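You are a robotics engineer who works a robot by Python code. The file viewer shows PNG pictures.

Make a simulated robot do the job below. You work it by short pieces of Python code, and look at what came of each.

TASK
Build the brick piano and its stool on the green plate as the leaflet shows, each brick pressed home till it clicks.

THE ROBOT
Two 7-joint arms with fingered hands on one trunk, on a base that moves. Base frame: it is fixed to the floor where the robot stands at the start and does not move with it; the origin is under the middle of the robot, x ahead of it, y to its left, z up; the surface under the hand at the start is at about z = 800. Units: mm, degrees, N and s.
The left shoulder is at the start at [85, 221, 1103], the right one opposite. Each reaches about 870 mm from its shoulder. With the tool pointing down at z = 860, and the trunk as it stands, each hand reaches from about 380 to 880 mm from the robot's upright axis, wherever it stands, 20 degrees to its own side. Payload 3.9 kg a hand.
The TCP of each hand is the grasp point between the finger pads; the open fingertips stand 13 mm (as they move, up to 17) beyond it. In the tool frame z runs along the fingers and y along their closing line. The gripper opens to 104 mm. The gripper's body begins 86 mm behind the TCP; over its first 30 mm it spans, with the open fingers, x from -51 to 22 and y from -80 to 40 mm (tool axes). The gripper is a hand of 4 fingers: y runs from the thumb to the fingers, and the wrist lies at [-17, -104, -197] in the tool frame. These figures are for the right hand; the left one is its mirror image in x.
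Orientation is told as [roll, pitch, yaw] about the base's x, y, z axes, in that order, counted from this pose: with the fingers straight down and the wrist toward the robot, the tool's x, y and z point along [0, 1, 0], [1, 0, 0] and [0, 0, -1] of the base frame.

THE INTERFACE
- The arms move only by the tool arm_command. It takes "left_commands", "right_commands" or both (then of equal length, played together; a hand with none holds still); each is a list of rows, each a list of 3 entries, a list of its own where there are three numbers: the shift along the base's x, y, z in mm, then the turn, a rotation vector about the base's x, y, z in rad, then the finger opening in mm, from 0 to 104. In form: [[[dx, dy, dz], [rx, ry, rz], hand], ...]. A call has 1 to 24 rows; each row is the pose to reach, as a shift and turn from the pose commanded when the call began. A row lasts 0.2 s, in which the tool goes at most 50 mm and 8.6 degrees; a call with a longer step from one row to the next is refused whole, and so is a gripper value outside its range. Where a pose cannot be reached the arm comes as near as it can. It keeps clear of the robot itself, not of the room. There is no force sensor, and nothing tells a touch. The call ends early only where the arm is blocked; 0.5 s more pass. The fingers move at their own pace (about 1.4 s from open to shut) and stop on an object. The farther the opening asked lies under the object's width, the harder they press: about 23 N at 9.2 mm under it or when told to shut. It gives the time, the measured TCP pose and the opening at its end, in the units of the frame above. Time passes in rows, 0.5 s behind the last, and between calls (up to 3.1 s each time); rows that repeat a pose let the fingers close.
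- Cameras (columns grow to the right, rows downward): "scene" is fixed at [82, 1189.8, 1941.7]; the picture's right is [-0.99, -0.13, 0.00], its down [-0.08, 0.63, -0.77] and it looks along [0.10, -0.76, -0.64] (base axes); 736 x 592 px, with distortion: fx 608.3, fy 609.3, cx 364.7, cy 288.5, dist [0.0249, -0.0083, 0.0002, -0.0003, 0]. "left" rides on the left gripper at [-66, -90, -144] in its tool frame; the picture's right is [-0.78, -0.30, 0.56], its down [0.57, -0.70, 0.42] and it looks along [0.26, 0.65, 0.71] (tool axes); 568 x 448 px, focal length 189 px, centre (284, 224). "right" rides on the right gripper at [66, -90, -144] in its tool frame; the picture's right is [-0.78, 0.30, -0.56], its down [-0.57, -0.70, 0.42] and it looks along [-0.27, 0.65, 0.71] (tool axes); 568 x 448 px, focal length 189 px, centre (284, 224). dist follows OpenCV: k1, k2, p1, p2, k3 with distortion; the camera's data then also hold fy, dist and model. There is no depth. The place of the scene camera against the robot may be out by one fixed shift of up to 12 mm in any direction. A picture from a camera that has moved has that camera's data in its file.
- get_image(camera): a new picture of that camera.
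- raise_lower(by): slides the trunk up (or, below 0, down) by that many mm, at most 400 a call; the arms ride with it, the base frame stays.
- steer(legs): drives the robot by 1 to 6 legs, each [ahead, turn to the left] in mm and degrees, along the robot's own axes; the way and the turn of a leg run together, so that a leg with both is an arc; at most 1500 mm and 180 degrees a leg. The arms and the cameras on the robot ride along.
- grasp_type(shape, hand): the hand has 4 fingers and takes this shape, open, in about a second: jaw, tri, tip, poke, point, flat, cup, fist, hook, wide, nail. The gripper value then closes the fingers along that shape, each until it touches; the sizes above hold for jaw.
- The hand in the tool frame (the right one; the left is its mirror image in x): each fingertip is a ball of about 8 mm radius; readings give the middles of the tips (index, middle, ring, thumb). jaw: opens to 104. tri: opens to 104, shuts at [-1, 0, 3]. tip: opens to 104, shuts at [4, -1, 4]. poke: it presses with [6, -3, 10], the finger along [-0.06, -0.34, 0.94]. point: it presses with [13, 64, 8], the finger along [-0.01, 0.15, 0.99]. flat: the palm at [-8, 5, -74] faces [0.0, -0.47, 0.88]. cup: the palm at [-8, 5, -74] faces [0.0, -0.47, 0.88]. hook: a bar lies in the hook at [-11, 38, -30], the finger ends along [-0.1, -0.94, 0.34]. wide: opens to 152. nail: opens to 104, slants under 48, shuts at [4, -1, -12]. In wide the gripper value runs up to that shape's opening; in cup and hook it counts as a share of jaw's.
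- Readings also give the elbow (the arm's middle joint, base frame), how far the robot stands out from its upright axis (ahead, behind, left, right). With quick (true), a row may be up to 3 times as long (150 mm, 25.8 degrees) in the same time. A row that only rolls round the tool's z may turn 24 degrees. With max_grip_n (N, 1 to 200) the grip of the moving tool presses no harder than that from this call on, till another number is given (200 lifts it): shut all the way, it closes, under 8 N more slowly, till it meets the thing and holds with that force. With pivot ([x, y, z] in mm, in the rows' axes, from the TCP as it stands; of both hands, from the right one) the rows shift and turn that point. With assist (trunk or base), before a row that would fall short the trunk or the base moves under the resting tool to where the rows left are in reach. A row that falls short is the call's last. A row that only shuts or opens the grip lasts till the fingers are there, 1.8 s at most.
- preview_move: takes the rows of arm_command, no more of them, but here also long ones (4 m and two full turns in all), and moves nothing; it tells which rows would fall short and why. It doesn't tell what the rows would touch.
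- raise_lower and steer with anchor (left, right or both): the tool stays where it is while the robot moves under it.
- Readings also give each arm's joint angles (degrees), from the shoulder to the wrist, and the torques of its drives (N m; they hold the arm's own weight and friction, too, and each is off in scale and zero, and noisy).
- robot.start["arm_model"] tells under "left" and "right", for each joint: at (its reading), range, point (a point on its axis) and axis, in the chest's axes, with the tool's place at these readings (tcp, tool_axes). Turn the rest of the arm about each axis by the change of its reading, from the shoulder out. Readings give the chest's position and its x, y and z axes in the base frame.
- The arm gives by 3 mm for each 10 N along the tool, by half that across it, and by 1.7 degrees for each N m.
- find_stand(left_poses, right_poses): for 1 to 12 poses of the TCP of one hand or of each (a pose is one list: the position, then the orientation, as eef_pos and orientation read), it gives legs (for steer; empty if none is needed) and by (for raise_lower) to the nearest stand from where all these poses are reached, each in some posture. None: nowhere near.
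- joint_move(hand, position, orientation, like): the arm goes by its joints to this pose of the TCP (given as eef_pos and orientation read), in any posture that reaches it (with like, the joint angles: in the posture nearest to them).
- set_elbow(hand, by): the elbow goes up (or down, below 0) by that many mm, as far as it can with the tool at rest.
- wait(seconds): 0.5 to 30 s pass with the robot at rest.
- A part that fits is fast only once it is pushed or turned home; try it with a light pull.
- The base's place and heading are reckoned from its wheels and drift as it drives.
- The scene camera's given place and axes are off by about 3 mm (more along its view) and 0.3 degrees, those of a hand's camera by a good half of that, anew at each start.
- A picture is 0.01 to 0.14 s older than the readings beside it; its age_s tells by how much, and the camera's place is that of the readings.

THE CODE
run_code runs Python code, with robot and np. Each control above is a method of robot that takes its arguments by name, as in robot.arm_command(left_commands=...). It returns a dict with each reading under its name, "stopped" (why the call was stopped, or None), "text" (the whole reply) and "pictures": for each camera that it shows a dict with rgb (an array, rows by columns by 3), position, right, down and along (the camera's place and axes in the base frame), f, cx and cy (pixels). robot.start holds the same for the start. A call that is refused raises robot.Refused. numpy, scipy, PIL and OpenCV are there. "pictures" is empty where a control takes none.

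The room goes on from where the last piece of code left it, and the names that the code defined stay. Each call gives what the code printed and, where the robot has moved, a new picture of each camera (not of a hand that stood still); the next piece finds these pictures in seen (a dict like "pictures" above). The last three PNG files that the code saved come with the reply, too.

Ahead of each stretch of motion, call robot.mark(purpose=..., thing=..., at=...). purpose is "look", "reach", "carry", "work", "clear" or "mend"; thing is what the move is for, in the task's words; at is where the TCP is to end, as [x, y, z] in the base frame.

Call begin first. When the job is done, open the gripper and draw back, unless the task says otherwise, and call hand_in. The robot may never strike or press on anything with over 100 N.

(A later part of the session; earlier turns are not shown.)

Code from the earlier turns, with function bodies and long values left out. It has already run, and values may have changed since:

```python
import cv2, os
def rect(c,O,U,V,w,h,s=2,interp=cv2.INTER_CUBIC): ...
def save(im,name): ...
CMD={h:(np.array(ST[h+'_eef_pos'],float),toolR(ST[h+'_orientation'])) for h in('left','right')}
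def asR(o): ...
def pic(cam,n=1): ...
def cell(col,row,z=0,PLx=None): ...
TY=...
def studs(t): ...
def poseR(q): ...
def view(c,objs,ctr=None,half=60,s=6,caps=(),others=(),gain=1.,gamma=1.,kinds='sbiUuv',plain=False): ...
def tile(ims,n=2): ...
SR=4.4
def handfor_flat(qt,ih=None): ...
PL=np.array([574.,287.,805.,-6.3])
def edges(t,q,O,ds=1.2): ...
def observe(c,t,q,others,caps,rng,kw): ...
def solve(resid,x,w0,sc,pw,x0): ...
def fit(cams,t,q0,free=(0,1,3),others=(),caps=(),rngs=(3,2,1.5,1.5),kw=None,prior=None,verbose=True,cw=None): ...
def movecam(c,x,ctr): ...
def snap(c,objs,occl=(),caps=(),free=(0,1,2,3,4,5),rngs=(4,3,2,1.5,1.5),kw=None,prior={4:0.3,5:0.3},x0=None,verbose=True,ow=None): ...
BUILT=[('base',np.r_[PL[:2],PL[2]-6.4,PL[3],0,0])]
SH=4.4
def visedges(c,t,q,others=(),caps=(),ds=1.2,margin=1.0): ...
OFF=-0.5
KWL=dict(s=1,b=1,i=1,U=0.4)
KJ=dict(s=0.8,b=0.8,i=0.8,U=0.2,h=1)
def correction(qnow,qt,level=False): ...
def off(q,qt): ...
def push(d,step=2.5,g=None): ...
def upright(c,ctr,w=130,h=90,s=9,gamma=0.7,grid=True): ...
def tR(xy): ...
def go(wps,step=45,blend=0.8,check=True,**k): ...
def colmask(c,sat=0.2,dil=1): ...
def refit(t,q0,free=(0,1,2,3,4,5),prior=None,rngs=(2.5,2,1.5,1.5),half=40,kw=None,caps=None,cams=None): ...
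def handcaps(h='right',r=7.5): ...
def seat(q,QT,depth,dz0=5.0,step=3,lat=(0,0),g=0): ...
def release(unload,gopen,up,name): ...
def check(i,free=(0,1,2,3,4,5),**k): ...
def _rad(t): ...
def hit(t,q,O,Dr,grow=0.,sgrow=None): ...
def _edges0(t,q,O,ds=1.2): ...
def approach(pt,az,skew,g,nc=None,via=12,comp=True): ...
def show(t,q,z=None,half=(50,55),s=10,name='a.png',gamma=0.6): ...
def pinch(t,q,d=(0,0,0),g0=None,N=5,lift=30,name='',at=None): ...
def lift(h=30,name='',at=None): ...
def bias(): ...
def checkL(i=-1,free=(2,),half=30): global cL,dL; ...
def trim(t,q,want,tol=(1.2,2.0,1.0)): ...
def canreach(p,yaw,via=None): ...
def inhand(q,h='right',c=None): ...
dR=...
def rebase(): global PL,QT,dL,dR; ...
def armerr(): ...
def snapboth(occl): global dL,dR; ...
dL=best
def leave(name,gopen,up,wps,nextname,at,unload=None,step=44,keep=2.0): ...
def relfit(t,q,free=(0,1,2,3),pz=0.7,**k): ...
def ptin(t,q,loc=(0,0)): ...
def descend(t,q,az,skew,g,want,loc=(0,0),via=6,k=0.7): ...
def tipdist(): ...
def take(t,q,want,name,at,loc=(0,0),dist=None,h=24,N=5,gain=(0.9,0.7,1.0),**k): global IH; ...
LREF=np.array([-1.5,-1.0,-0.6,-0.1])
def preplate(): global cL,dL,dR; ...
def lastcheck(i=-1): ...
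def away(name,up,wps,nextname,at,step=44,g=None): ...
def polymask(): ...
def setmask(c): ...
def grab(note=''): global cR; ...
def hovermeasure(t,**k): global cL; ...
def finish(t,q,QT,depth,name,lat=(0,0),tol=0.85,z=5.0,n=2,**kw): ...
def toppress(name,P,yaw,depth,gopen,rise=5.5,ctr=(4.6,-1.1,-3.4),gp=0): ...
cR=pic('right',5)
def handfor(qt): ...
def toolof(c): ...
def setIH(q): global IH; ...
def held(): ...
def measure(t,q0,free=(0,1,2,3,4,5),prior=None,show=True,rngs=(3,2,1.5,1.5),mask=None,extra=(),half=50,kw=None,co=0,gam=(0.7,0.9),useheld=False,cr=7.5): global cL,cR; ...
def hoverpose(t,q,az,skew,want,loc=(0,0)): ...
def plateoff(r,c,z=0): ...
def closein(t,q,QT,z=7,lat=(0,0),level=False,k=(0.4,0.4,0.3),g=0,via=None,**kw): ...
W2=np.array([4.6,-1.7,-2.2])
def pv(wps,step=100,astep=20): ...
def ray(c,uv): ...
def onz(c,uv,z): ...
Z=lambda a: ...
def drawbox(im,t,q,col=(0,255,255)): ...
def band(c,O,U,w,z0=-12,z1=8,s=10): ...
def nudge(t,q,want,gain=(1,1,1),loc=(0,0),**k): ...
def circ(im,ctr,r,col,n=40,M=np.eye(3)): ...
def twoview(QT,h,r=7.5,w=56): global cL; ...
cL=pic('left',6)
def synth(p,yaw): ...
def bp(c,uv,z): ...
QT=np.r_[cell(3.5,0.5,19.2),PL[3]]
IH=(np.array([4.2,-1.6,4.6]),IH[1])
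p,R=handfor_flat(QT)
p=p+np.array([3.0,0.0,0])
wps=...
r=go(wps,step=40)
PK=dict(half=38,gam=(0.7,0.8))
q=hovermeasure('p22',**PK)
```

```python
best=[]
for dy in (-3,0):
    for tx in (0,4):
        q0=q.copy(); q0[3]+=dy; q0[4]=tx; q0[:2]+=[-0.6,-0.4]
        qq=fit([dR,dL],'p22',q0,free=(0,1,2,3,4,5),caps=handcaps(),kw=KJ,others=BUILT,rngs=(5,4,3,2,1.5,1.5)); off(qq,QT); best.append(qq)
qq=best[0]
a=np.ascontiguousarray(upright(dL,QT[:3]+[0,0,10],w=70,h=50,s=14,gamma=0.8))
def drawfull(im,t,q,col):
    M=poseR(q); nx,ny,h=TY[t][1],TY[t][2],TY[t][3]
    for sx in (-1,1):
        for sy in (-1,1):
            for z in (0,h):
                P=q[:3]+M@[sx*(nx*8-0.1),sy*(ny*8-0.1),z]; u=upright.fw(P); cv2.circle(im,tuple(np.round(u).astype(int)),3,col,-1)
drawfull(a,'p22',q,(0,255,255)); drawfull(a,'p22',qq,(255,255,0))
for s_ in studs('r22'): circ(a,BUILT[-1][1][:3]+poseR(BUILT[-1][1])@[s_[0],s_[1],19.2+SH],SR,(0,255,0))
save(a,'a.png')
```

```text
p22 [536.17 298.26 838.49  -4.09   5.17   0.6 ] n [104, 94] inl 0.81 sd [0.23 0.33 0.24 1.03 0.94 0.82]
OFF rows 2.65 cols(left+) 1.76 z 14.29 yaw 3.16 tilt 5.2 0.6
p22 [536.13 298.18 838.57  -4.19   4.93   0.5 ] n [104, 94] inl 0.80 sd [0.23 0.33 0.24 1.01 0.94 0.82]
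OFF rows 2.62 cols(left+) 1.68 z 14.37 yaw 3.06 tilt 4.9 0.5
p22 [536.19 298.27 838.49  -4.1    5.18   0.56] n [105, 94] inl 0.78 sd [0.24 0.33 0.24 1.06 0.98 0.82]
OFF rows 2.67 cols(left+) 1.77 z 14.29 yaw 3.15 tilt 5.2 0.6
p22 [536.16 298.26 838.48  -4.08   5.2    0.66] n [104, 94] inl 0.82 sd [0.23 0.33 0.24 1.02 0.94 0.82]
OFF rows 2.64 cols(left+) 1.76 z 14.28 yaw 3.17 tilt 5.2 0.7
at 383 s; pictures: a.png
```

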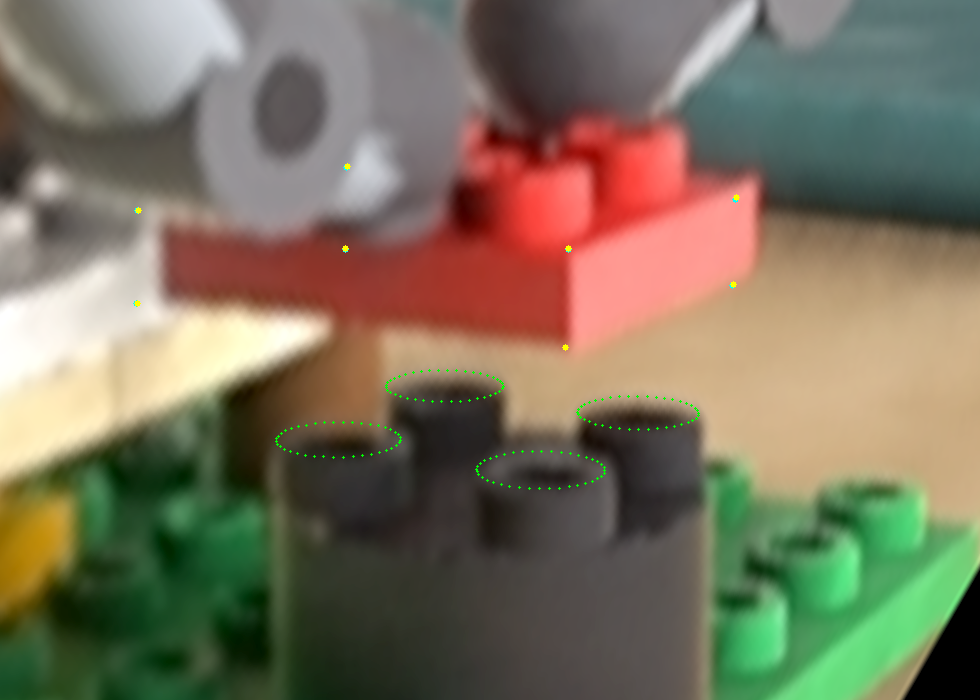

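```python
from scipy.optimize import least_squares
def cornerfit(q0,obs,t='p22',shift=(0,0)):
    hw=15.85
    def res(x):
        M=poseR(x); r=[]
        for (sx,sy,z),u in obs: r+=list((upright.fw(x[:3]+M@[sx*hw,sy*hw,z])-(np.array(u)-shift))/14)
        d=cR['position']-x[:3]; e=x[:3]-q0[:3]; d=dR['position']-q0[:3]; d/=np.linalg.norm(d); r+=list((e-d*(e@d))*1.0)
        return r
    s=least_squares(res,q0); print(np.round(s.fun,2)); return s.x
obs=[((1,1,6.4),(162,226)),((1,1,0),(165,298)),((-1,1,6.4),(571,256)),((-1,1,0),(572,347)),((-1,-1,6.4),(760,176)),((-1,-1,0),(757,267))]
qr=fit([dR],'p22',np.r_[q[:2]+[-1,-.4],q[2],q[3]-3,2,0.5],free=(0,1,3),caps=handcaps(),kw=KJ,others=BUILT,rngs=(2,1.5,1.5)); off(qr,QT)
qc=cornerfit(qr,obs,shift=(5,0)); off(qc,QT)
qq=fit([dR,dL],'p22',qc,free=(0,1,2,3,4,5),caps=handcaps(),kw=KJ,others=BUILT,rngs=(2,1.5,1.5)); off(qq,QT)
a=[view(dR,[('p22',z)],half=30,s=10,gamma=0.7,kinds='sbih',others=BUILT) for z in (qc,qq)]+[view(dL,[('p22',z)],half=50,s=6,gamma=0.7,kinds='sbih',others=BUILT) for z in (qc,qq)]
save(tile(a),'a.png')
```

```text
p22 [536.21 297.69 838.44  -6.13   2.     0.5 ] n [104] inl 0.92 sd [0.18 0.24 1.09]
OFF rows 2.76 cols(left+) 1.20 z 14.24 yaw 1.12 tilt 2.0 0.5
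[-0.43 -0.78 -0.46  0.59  0.16 -0.19  0.09  0.24  0.03  0.08  0.16 -0.26 -0.41 -0.22 -0.34]
OFF rows 1.90 cols(left+) 0.55 z 14.74 yaw 0.49 tilt 1.7 1.2
p22 [536.14 298.21 838.55  -4.14   5.01   0.55] n [104, 95] inl 0.81 sd [0.23 0.32 0.24 1.01 0.93 0.81]
OFF rows 2.63 cols(left+) 1.71 z 14.35 yaw 3.11 tilt 5.0 0.5
at 383 s; pictures: a.png
```

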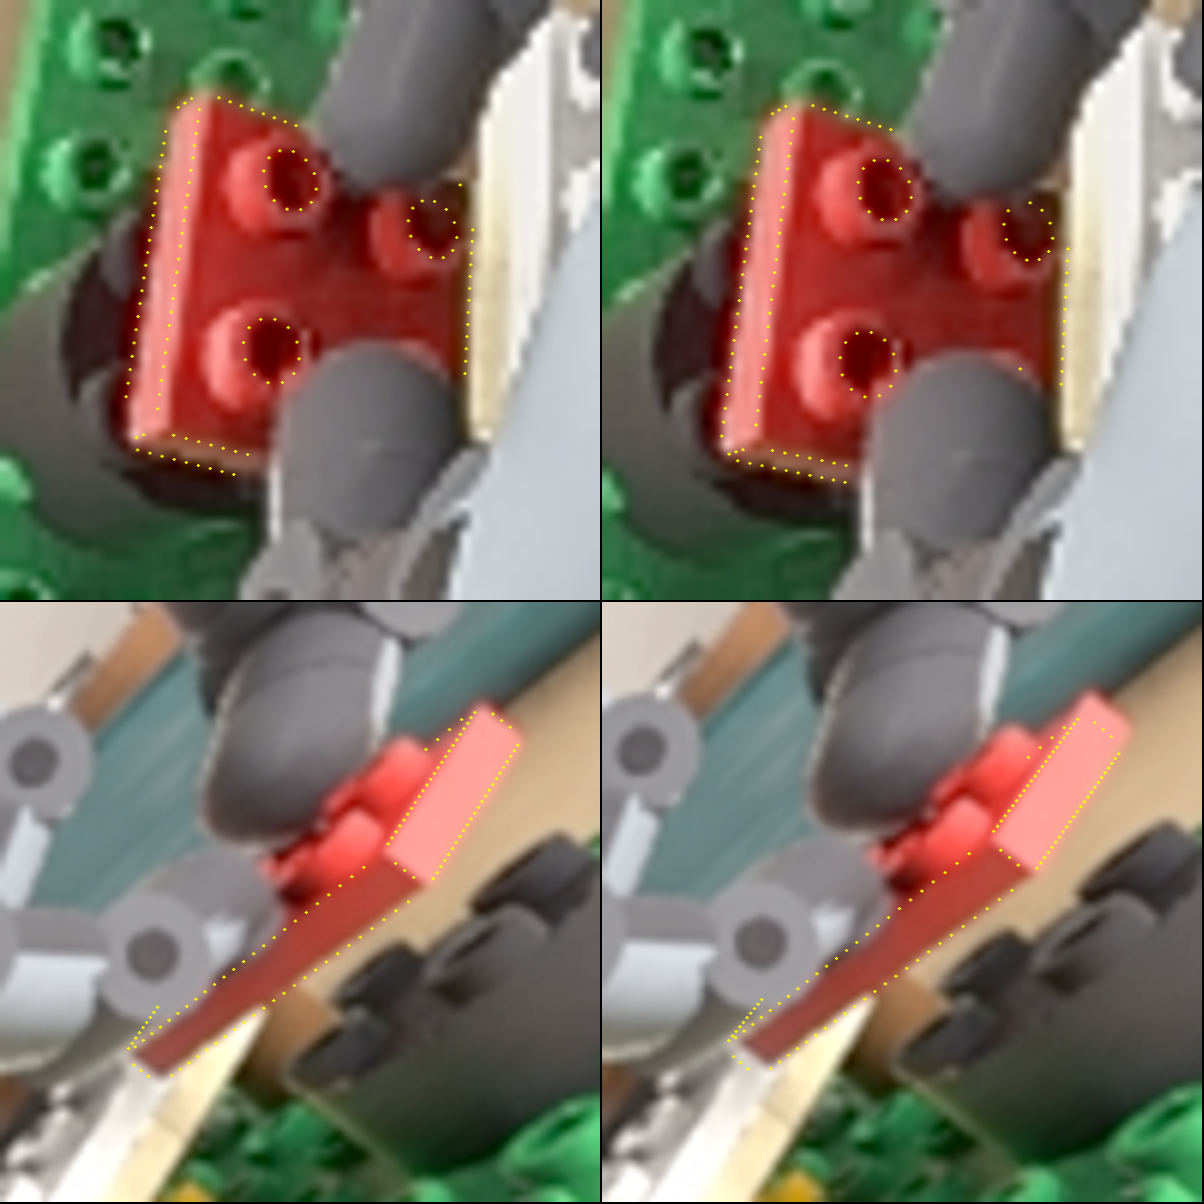

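```python
q=np.r_[QT[:3]+plateoff(2.15,0.8,14.6),QT[3]+0.8,1.8,0.8]; setIH(q)
q,d=closein('p22',q,QT,z=6.3,k=(0.3,0.3,0.2),free=(0,1,2,3),**PK)
def seatview(q):
    global cL
    cL=pic('left',5); dL2=dict(dL); dL2['rgb']=cL['rgb']
    a=np.ascontiguousarray(upright(dL2,QT[:3]+[0,0,5],w=70,h=50,s=14,gamma=0.8))
    drawfull(a,'p22',np.r_[QT[:2],q[2],QT[3],0,0],(0,255,255))
    circ(a,QT[:3]-[0,0,6],15.35,(0,255,0),n=90)
    save(a,'b.png')
seatview(q)
```

```text
right at [538.7 295.8 834.3] [0.0, 0.0, 66.1] w 12.8 err [-0.09 -0.37  0.05] [0.   0.   0.15] t 383.6
snap [-0.77 -0.41  1.03 -0.2   0.04  0.01] n 271 inl 0.91 sd [0.31 0.17 0.42 0.15 0.12 0.13]
snap [-1.27 -0.28 -1.13 -0.23 -0.12  0.09] n 1713 inl 0.83 sd [0.11 0.18 0.08 0.1  0.08 0.07]
p22 [532.49 296.48 829.56  -6.42   1.8    0.8 ] n [99, 98] inl 0.82 sd [0.19 0.22 0.15 0.85]
OFF rows -0.78 cols(left+) -0.47 z 5.36 yaw 0.83 tilt 1.8 0.8
armerr [-0.52  0.3  -0.3 ]
at 384 s; pictures: scene, right, a.png, b.png
```

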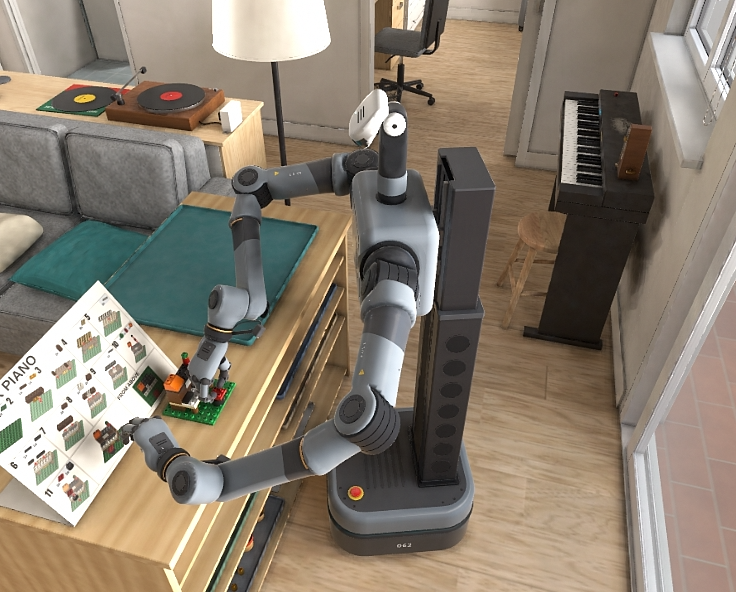

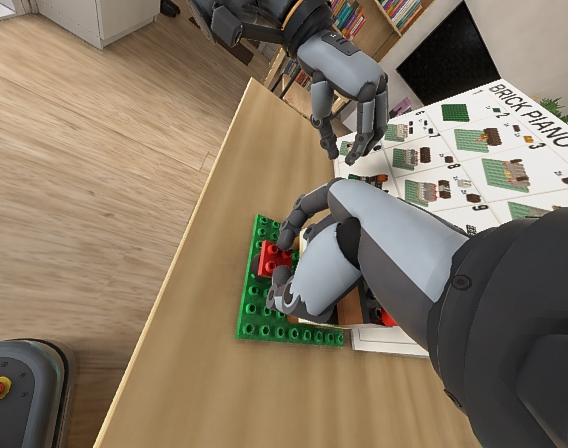

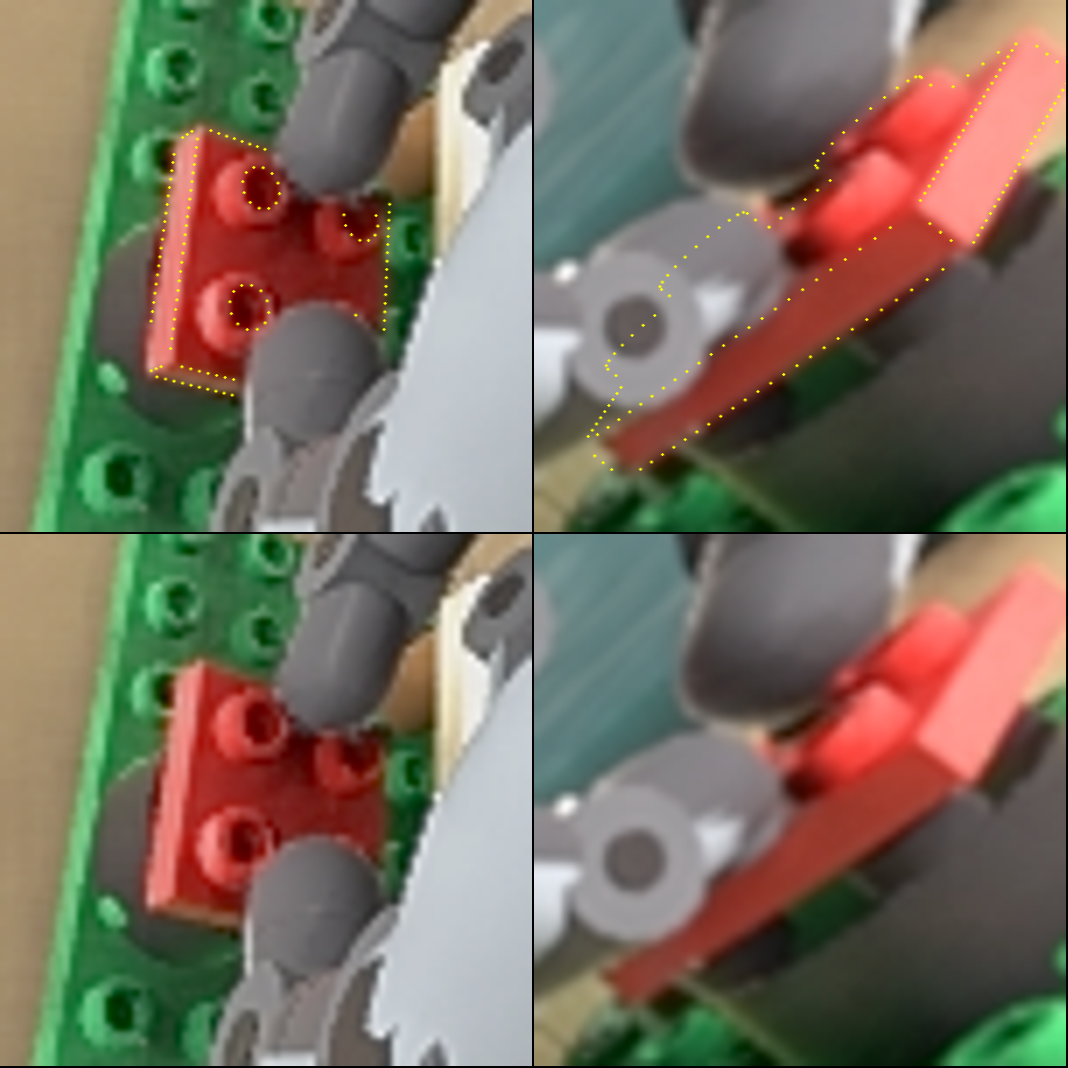

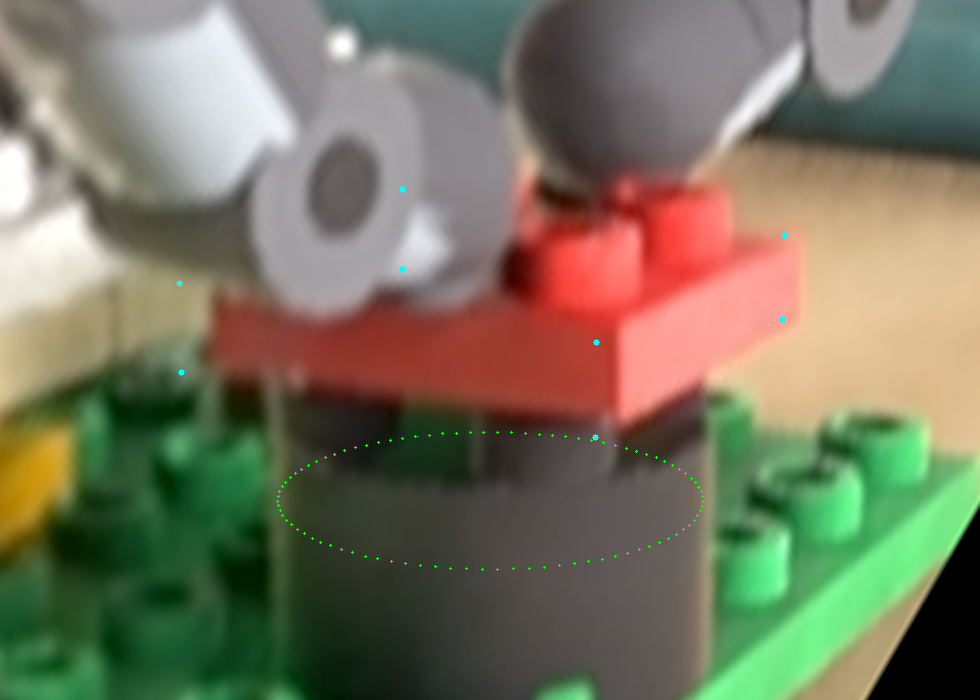

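```python
q=np.r_[QT[:3]+plateoff(-1.1,-0.55,5.4),QT[3]+0.5,1.8,0.8]; setIH(q)
q,d=closein('p22',q,QT,z=5.3,k=(0,0,0),free=(0,1,2,3),**PK); seatview(q)
```

```text
right at [539.4 297.4 835.3] [0.0, 0.0, 65.5] w 12.8 err [-0.55  0.88  1.15] [0.   0.   0.05] t 384.1
snap [ 0.02  0.46  0.15 -0.13 -0.   -0.04] n 276 inl 0.90 sd [0.31 0.16 0.41 0.14 0.12 0.12]
snap [-1.29 -0.2  -1.09 -0.26 -0.14  0.08] n 1691 inl 0.82 sd [0.11 0.18 0.08 0.1  0.08 0.07]
p22 [534.11 296.48 829.09  -7.2    1.8    0.8 ] n [104, 97] inl 0.77 sd [0.19 0.22 0.15 0.88]
OFF rows 0.83 cols(left+) -0.26 z 4.89 yaw 0.05 tilt 1.8 0.8
armerr [-0.79  0.29  0.7 ]
at 384 s; pictures: scene, a.png, b.png
```

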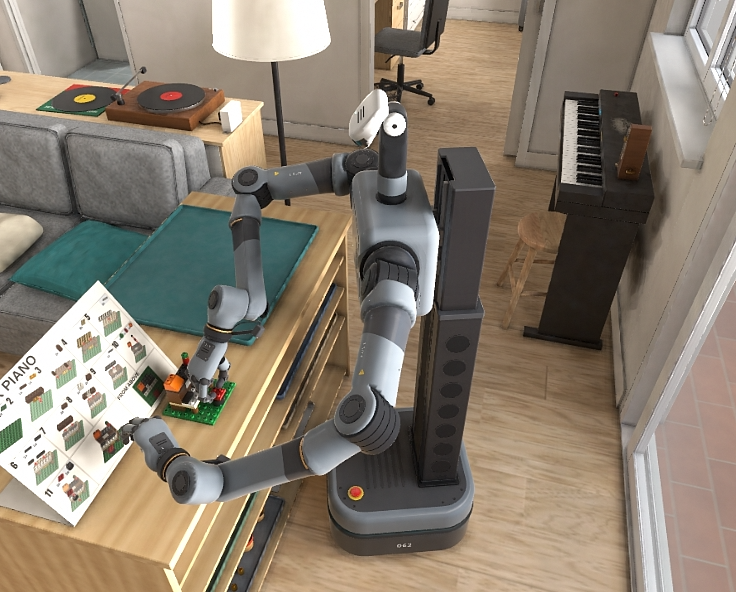

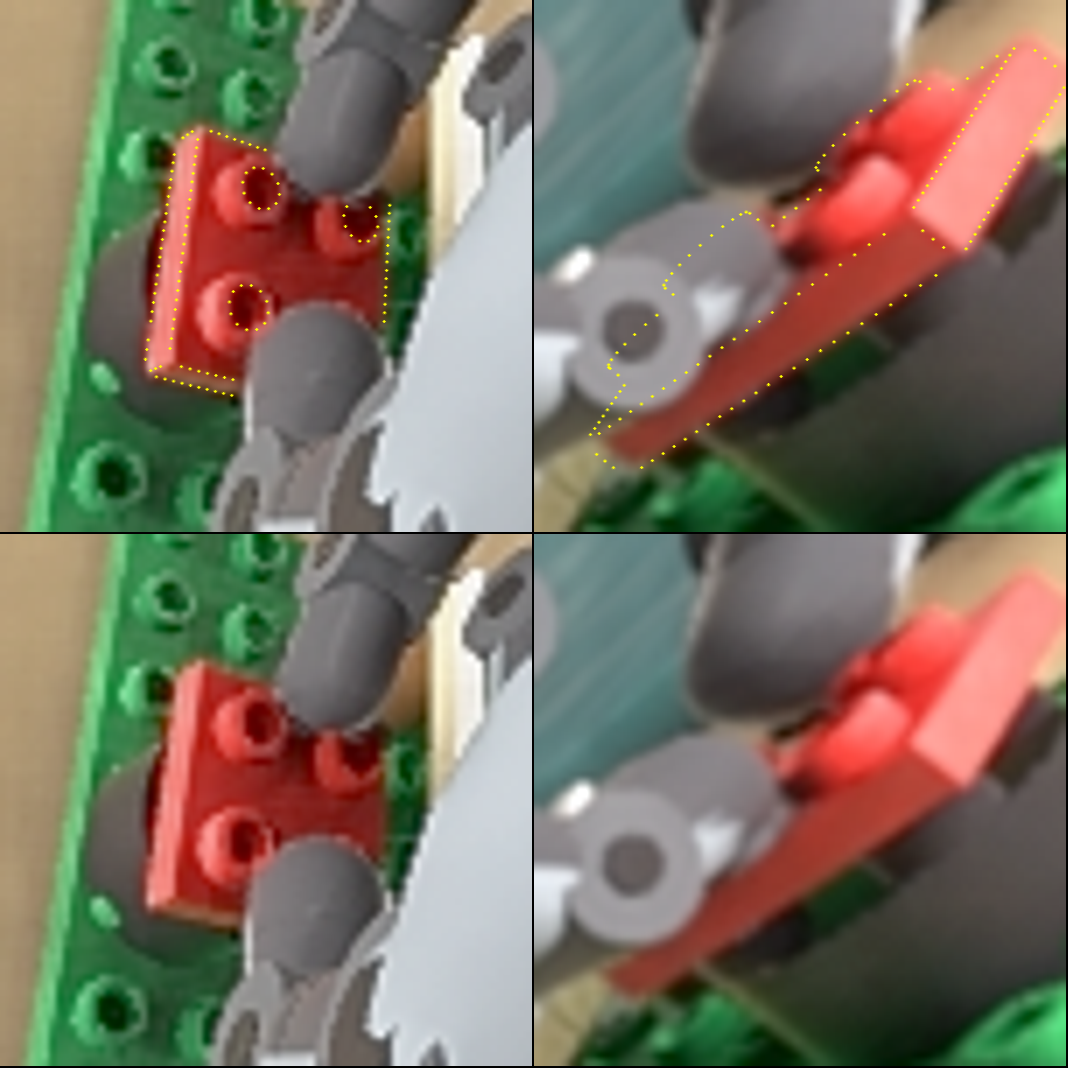

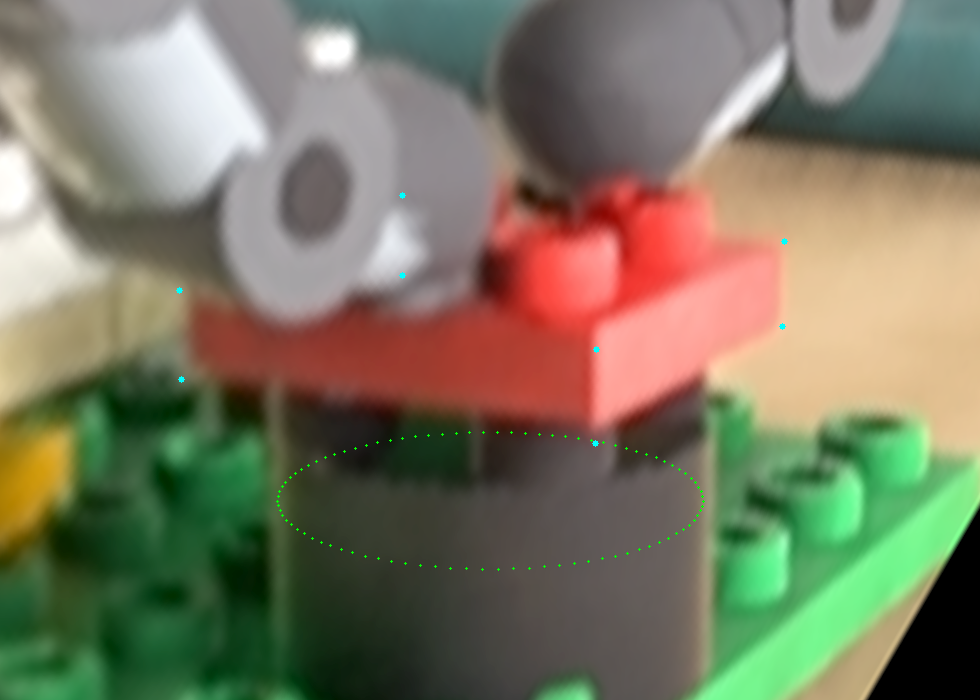

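```python
q=np.r_[QT[:3]+plateoff(0.35,-0.2,5.1),QT[3],1.8,0.8]
q=finish('p22',q,QT,17,"red seat plate",**PK); seatview(q)
```

```text
right at [538.7 297.7 826.5] [0.3, -0.4, 65.5] w 17.2 err [-0.92  0.94 14.45] [0.49 0.11 0.05] t 386.2
[[8.0, 12.9, -13.3], [-10.6, -2.6, -54.3], [-30.2, -4.5, -62.3], [-1.6, -19.6, -15.0]] [6.92, 0.24, -0.75, -1.28, 0.85, -0.44, -0.24]
snap [-1.31 -1.03 -0.26 -0.09 -0.   -0.02] n 247 inl 0.93 sd [0.32 0.16 0.4  0.15 0.12 0.12]
snap [-1.04 -1.78 -1.02 -0.11 -0.08  0.03] n 1614 inl 0.79 sd [0.13 0.18 0.09 0.1  0.09 0.08]
p22 [534.08 297.7  823.54  -4.98   2.05   0.38] n [108, 89] inl 0.85 sd [0.28 0.37 0.27 0.99 1.2  0.85]
OFF rows 0.65 cols(left+) 0.94 z -0.66 yaw 2.27 tilt 2.1 0.4
at 386 s; pictures: scene, right, a.png, b.png
```

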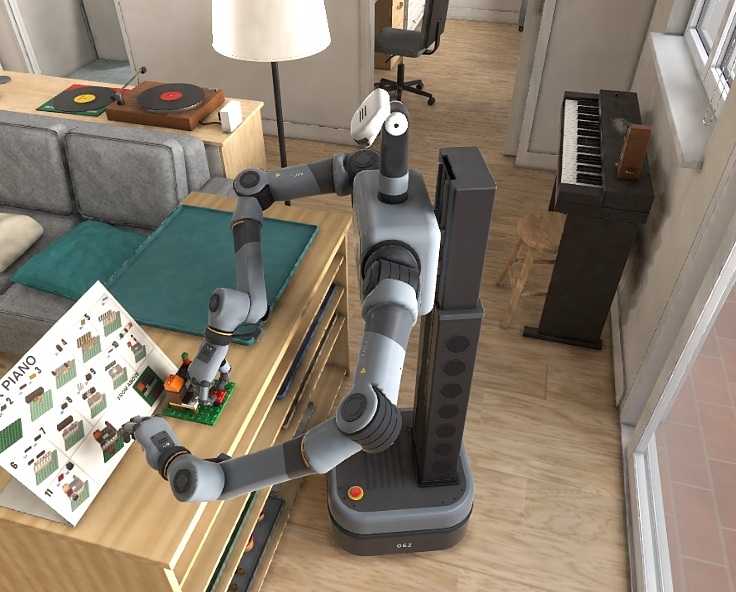

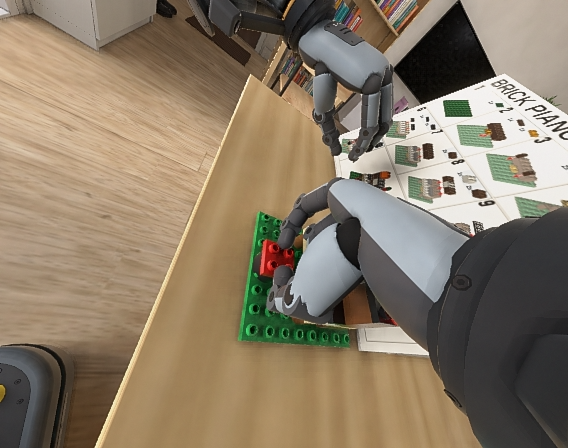

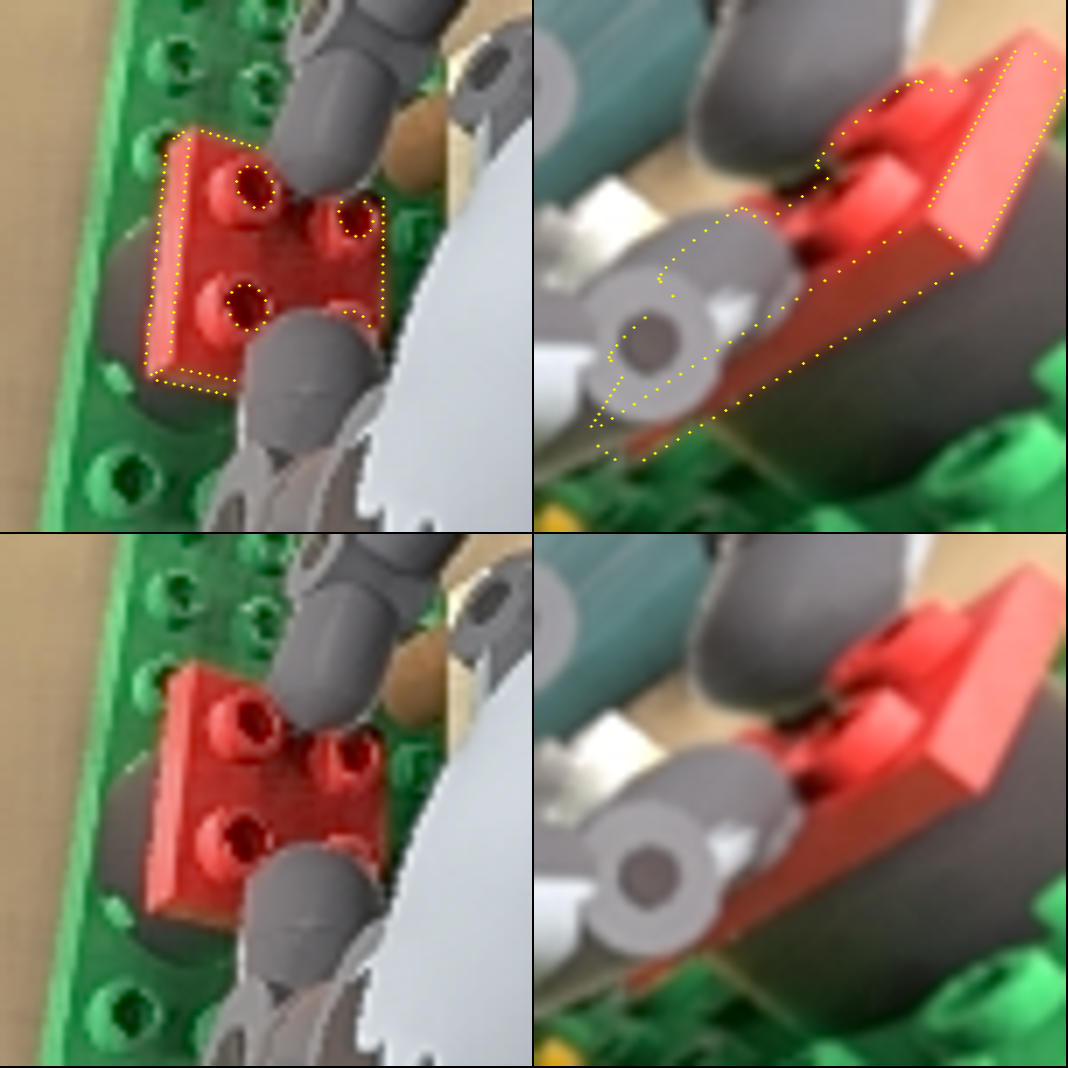

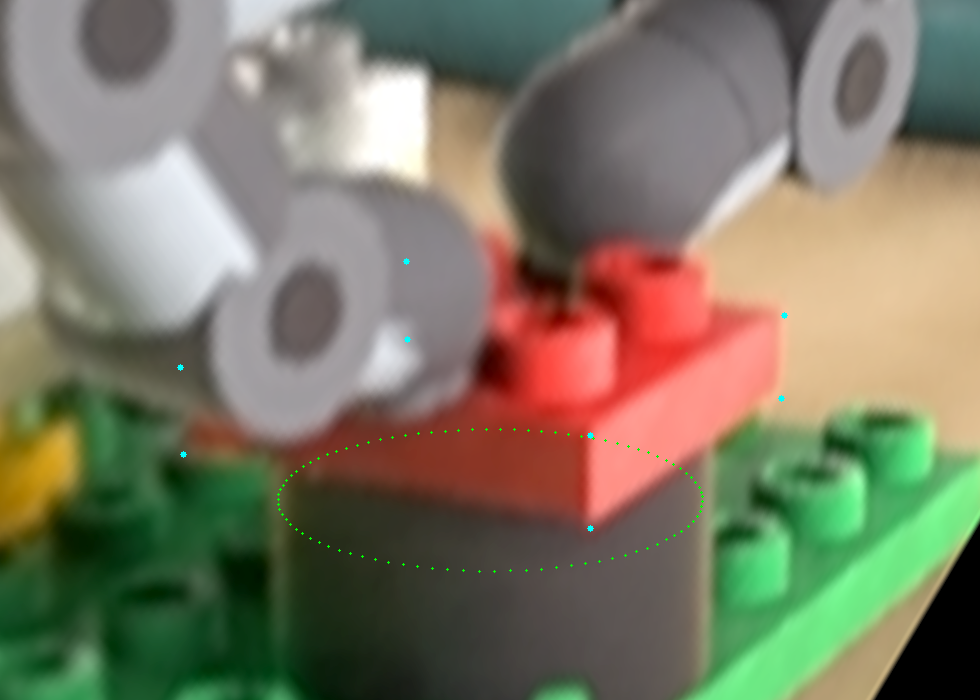

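```python
BUILT.append(('p22',np.r_[QT,0,0]))
p0=CMD['right'][0].copy(); p0[2]=0; R0_=CMD['right'][1]
leave("red seat plate",26,15,None,None,None,keep=3)
end=np.array([515,130,880.])
robot.mark(purpose="clear",thing="piano and stool",at=end.tolist())
r=go([(p0+plateoff(-8,-25,857),R0_,30),(p0+plateoff(-8,-110,873),R0_,44),(end,R0_,48)],step=40); assert r is not None
preplate()
cL=pic('left',8); cR=pic('right',8); cR['mask']=None
dL=snap(cL,BUILT,[],kw=KWL,x0=np.r_[LREF,0,0],rngs=(3,2,1.5,1.5),prior={4:0.2,5:0.2})
dR=snap(cR,BUILT,[])
C=np.r_[PL[:2],848]
save(upright(dL,C+[0,5,0],w=190,h=130,s=7,gamma=0.75),'a.png'); save(upright(dR,C,w=190,h=160,s=7,gamma=0.75),'b.png')
```

```text
right at [540.2 293.6 842. ] [0.1, 0.1, 65.5] w 26.0 err [ 0.58 -3.16 -0.5 ] [-0.05  0.13  0.05] t 388.3
right at [514.2 129.2 882. ] [0.1, 0.1, 65.5] w 47.1 err [-0.8 -0.8  2. ] [-0.05  0.13  0.05] t 390.0
[[10.0, 31.0, -11.7], [-10.8, -3.9, -46.1], [-29.6, -7.2, -53.4], [0.4, -32.3, -13.3]] [80.9, 59.3, -96.5, 136.3, 40.3, -45.3, 61.1]
snap [-1.69 -2.   -0.83 -0.18  0.04  0.12] n 2144 inl 0.79 sd [0.1  0.17 0.07 0.08 0.07 0.06]
PL [581.12 291.77 805.    -7.17]
snap [-1.51 -0.95 -0.81 -0.11  0.04  0.12] n 2134 inl 0.78 sd [0.1  0.17 0.07 0.08 0.07 0.06]
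snap [-1.86 -0.55 -0.22  0.01 -0.   -0.03] n 1788 inl 0.76 sd [0.49 0.67 0.64 0.26 0.17 0.18]
at 390 s; pictures: scene, right, a.png, b.png
```

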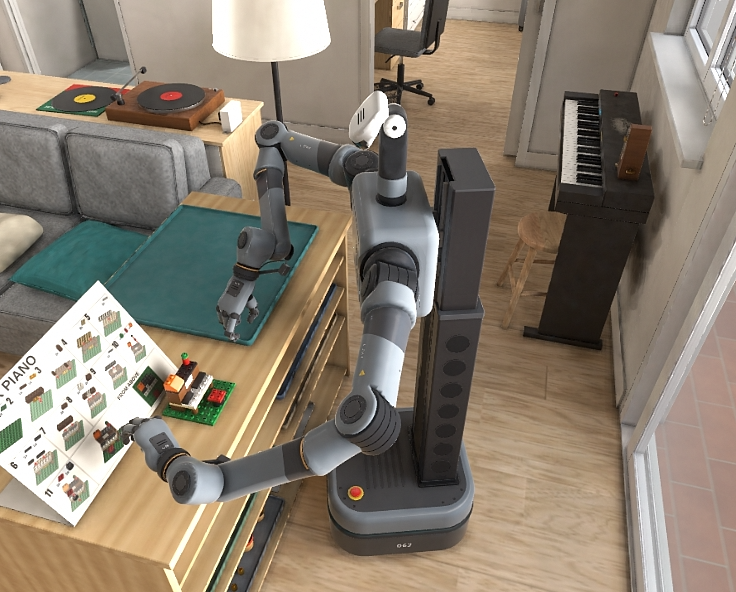

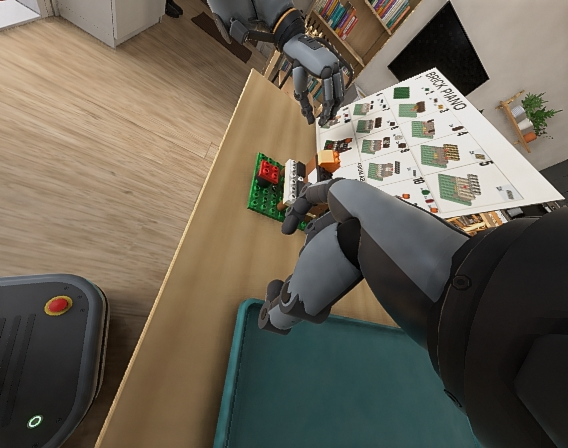

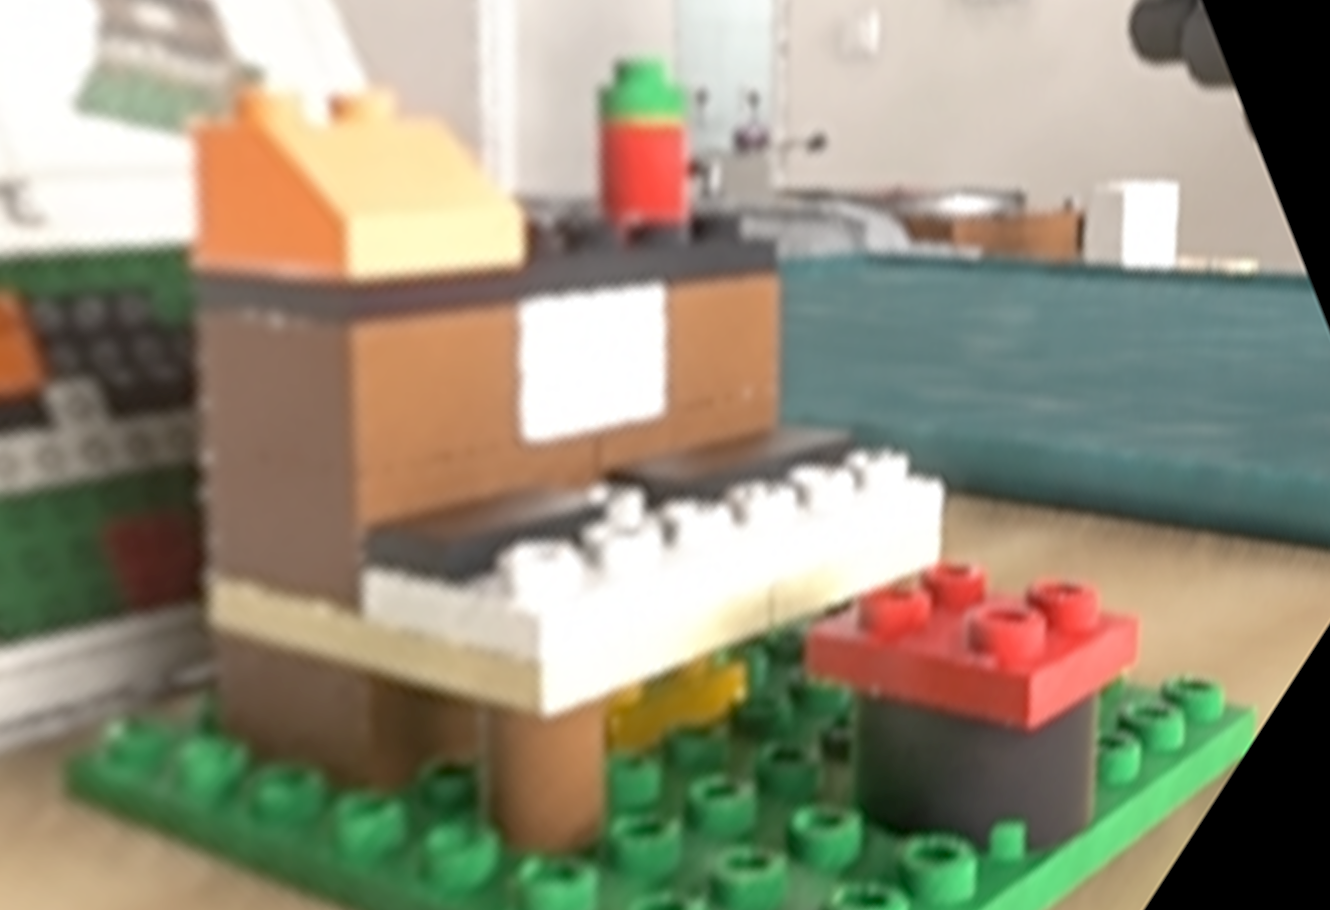

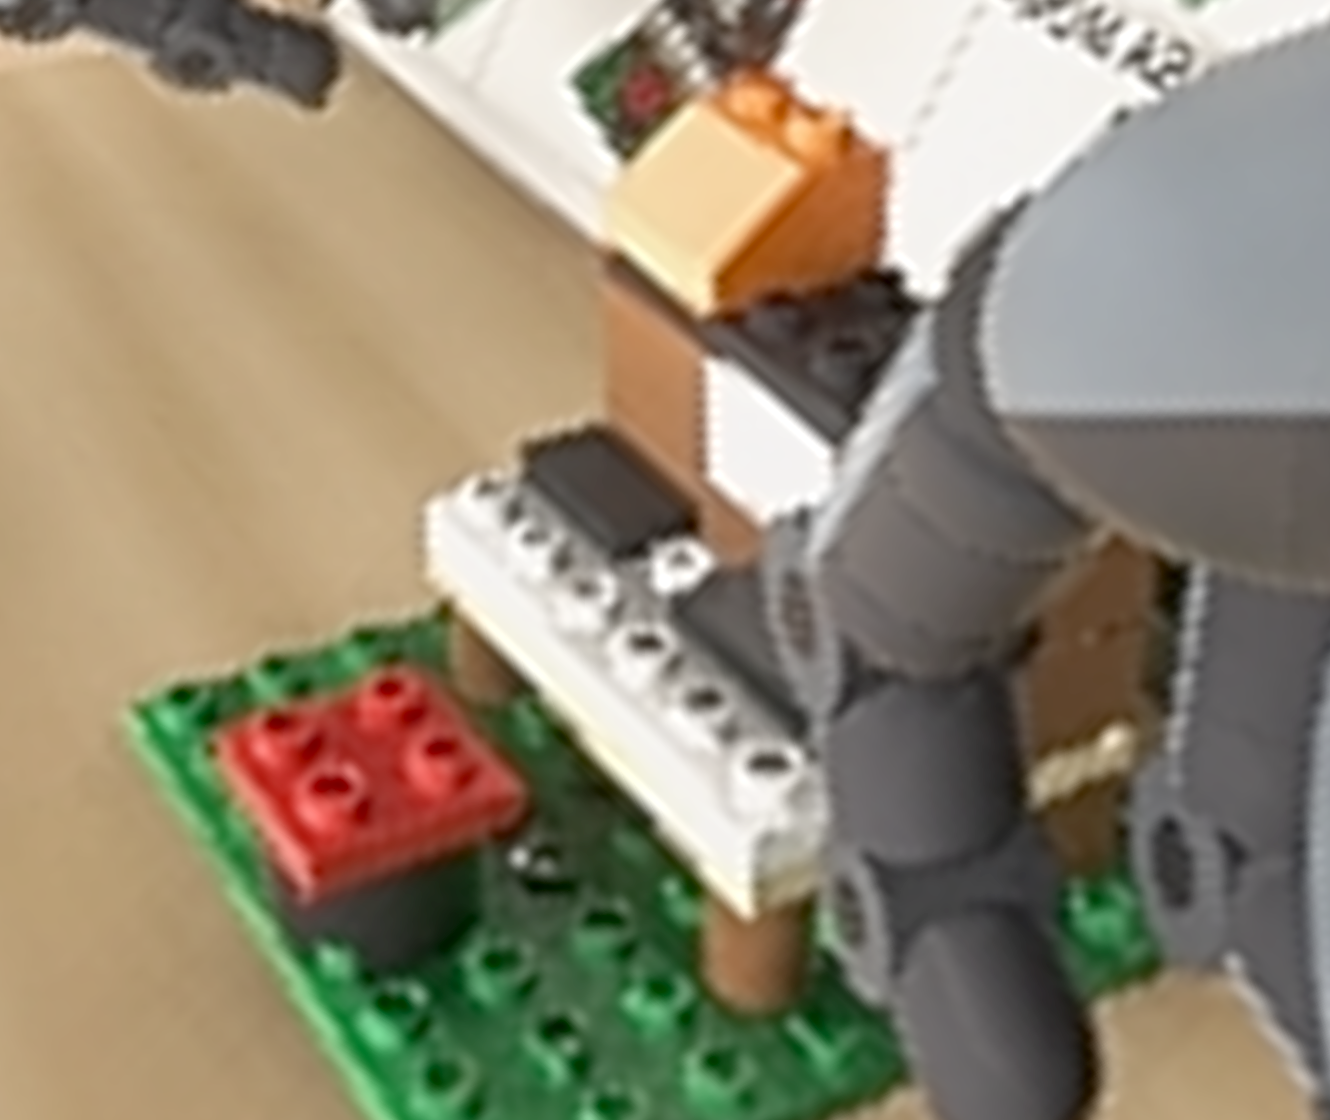

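```python
for i,(t,qt) in enumerate(BUILT):
    if t=='base': continue
    oth=[b for j,b in enumerate(BUILT) if j!=i]
    try:
        qq=fit([dL],t,np.r_[qt,0,0][:6],free=(2,),others=oth,kw=KWL,rngs=(1.5,1.5,1.2),verbose=False)
        print(i,t,np.round(qt[:3],1),'dz %.2f'%(qq[2]-qt[2]))
    except Exception as e: print(i,t,'-',e)
M=poseR(np.r_[PL,0,0]); s=7
def face(c,O,U,w,z0,z1,s=7,g=0.7):
    c2=dict(c); c2['cx']=c['cx']+OFF; c2['cy']=c['cy']+OFF
    im=rect(c2,np.array(O)+[0,0,z1],np.array(U),np.array([0,0,-1.]),w,z1-z0,s,cv2.INTER_CUBIC); im=np.ascontiguousarray(((im/255.)**g*255).astype(np.uint8))
    for z in (0,19.2,25.6,32,38.4,44.8,64,70.4,89.6):
        y=int(round((z1-z)*s-0.5))
        for x in range(0,im.shape[1],28): cv2.line(im,(x,y),(x+3,y),(0,255,255),1)
    return im
O=cell(0.5,7.5,0); side=face(dL,O+M@[0,-0.15,0],M@[-1,0,0],96,-4,98,s=9)
O=cell(0,4.5,0); front=face(dL,O+M@[0.15,0,0],M@[0,-1,0],112,-4,98,s=9)
save(np.hstack([side,front]),'a.png')
P=cell(4,2,3)
cS=pic('scene',5)
save(tile([upright(dL,P,w=50,h=40,s=12,gamma=0.6),upright(dR,P,w=50,h=40,s=12,gamma=0.6)]),'b.png')
print([k for k in robot.start['pictures']])
save(view(robot.start['pictures']['scene'],[],ctr=np.array([200.,402.]),half=45,s=10),'c.png')
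```

```text
1 b26 [612.9 287.8 805. ] dz -0.20
2 p12 [589.1 290.8 805. ] dz 0.10
3 r11 [568.2 253.1 805. ] dz -0.68
4 r11 [578.2 332.5 805. ] dz -0.28
5 p43 [594.  266.  824.2] dz -0.27
6 p43 [600.  313.6 824.2] dz -0.12
7 p26 [581.1 291.8 830.6] dz 0.28
8 t12 [593.1 322.5 837. ] dz -0.04
9 t13 [586.1 267.  837. ] dz -0.04
10 b23 [609.9 264.  830.6] dz -0.36
11 b23 [615.9 311.6 830.6] dz 0.40
12 b22 [608.9 256.  849.8] dz 0.59
13 b22 [612.9 287.8 849.8] dz -0.20
14 b22 [616.9 319.5 849.8] dz 0.48
15 p26 [612.9 287.8 869. ] dz 0.44
16 s22 [616.9 319.5 875.4] dz -0.20
17 r11 [615.8 247.1 875.4] dz -0.04
18 rp11 [615.8 247.1 894.6] dz 0.07
19 r22 [533.5 297.8 805. ] dz -0.32
20 p22 [533.5 297.8 824.2] dz -0.13
['scene', 'right', 'left']
at 390 s; pictures: a.png, b.png, c.png
```

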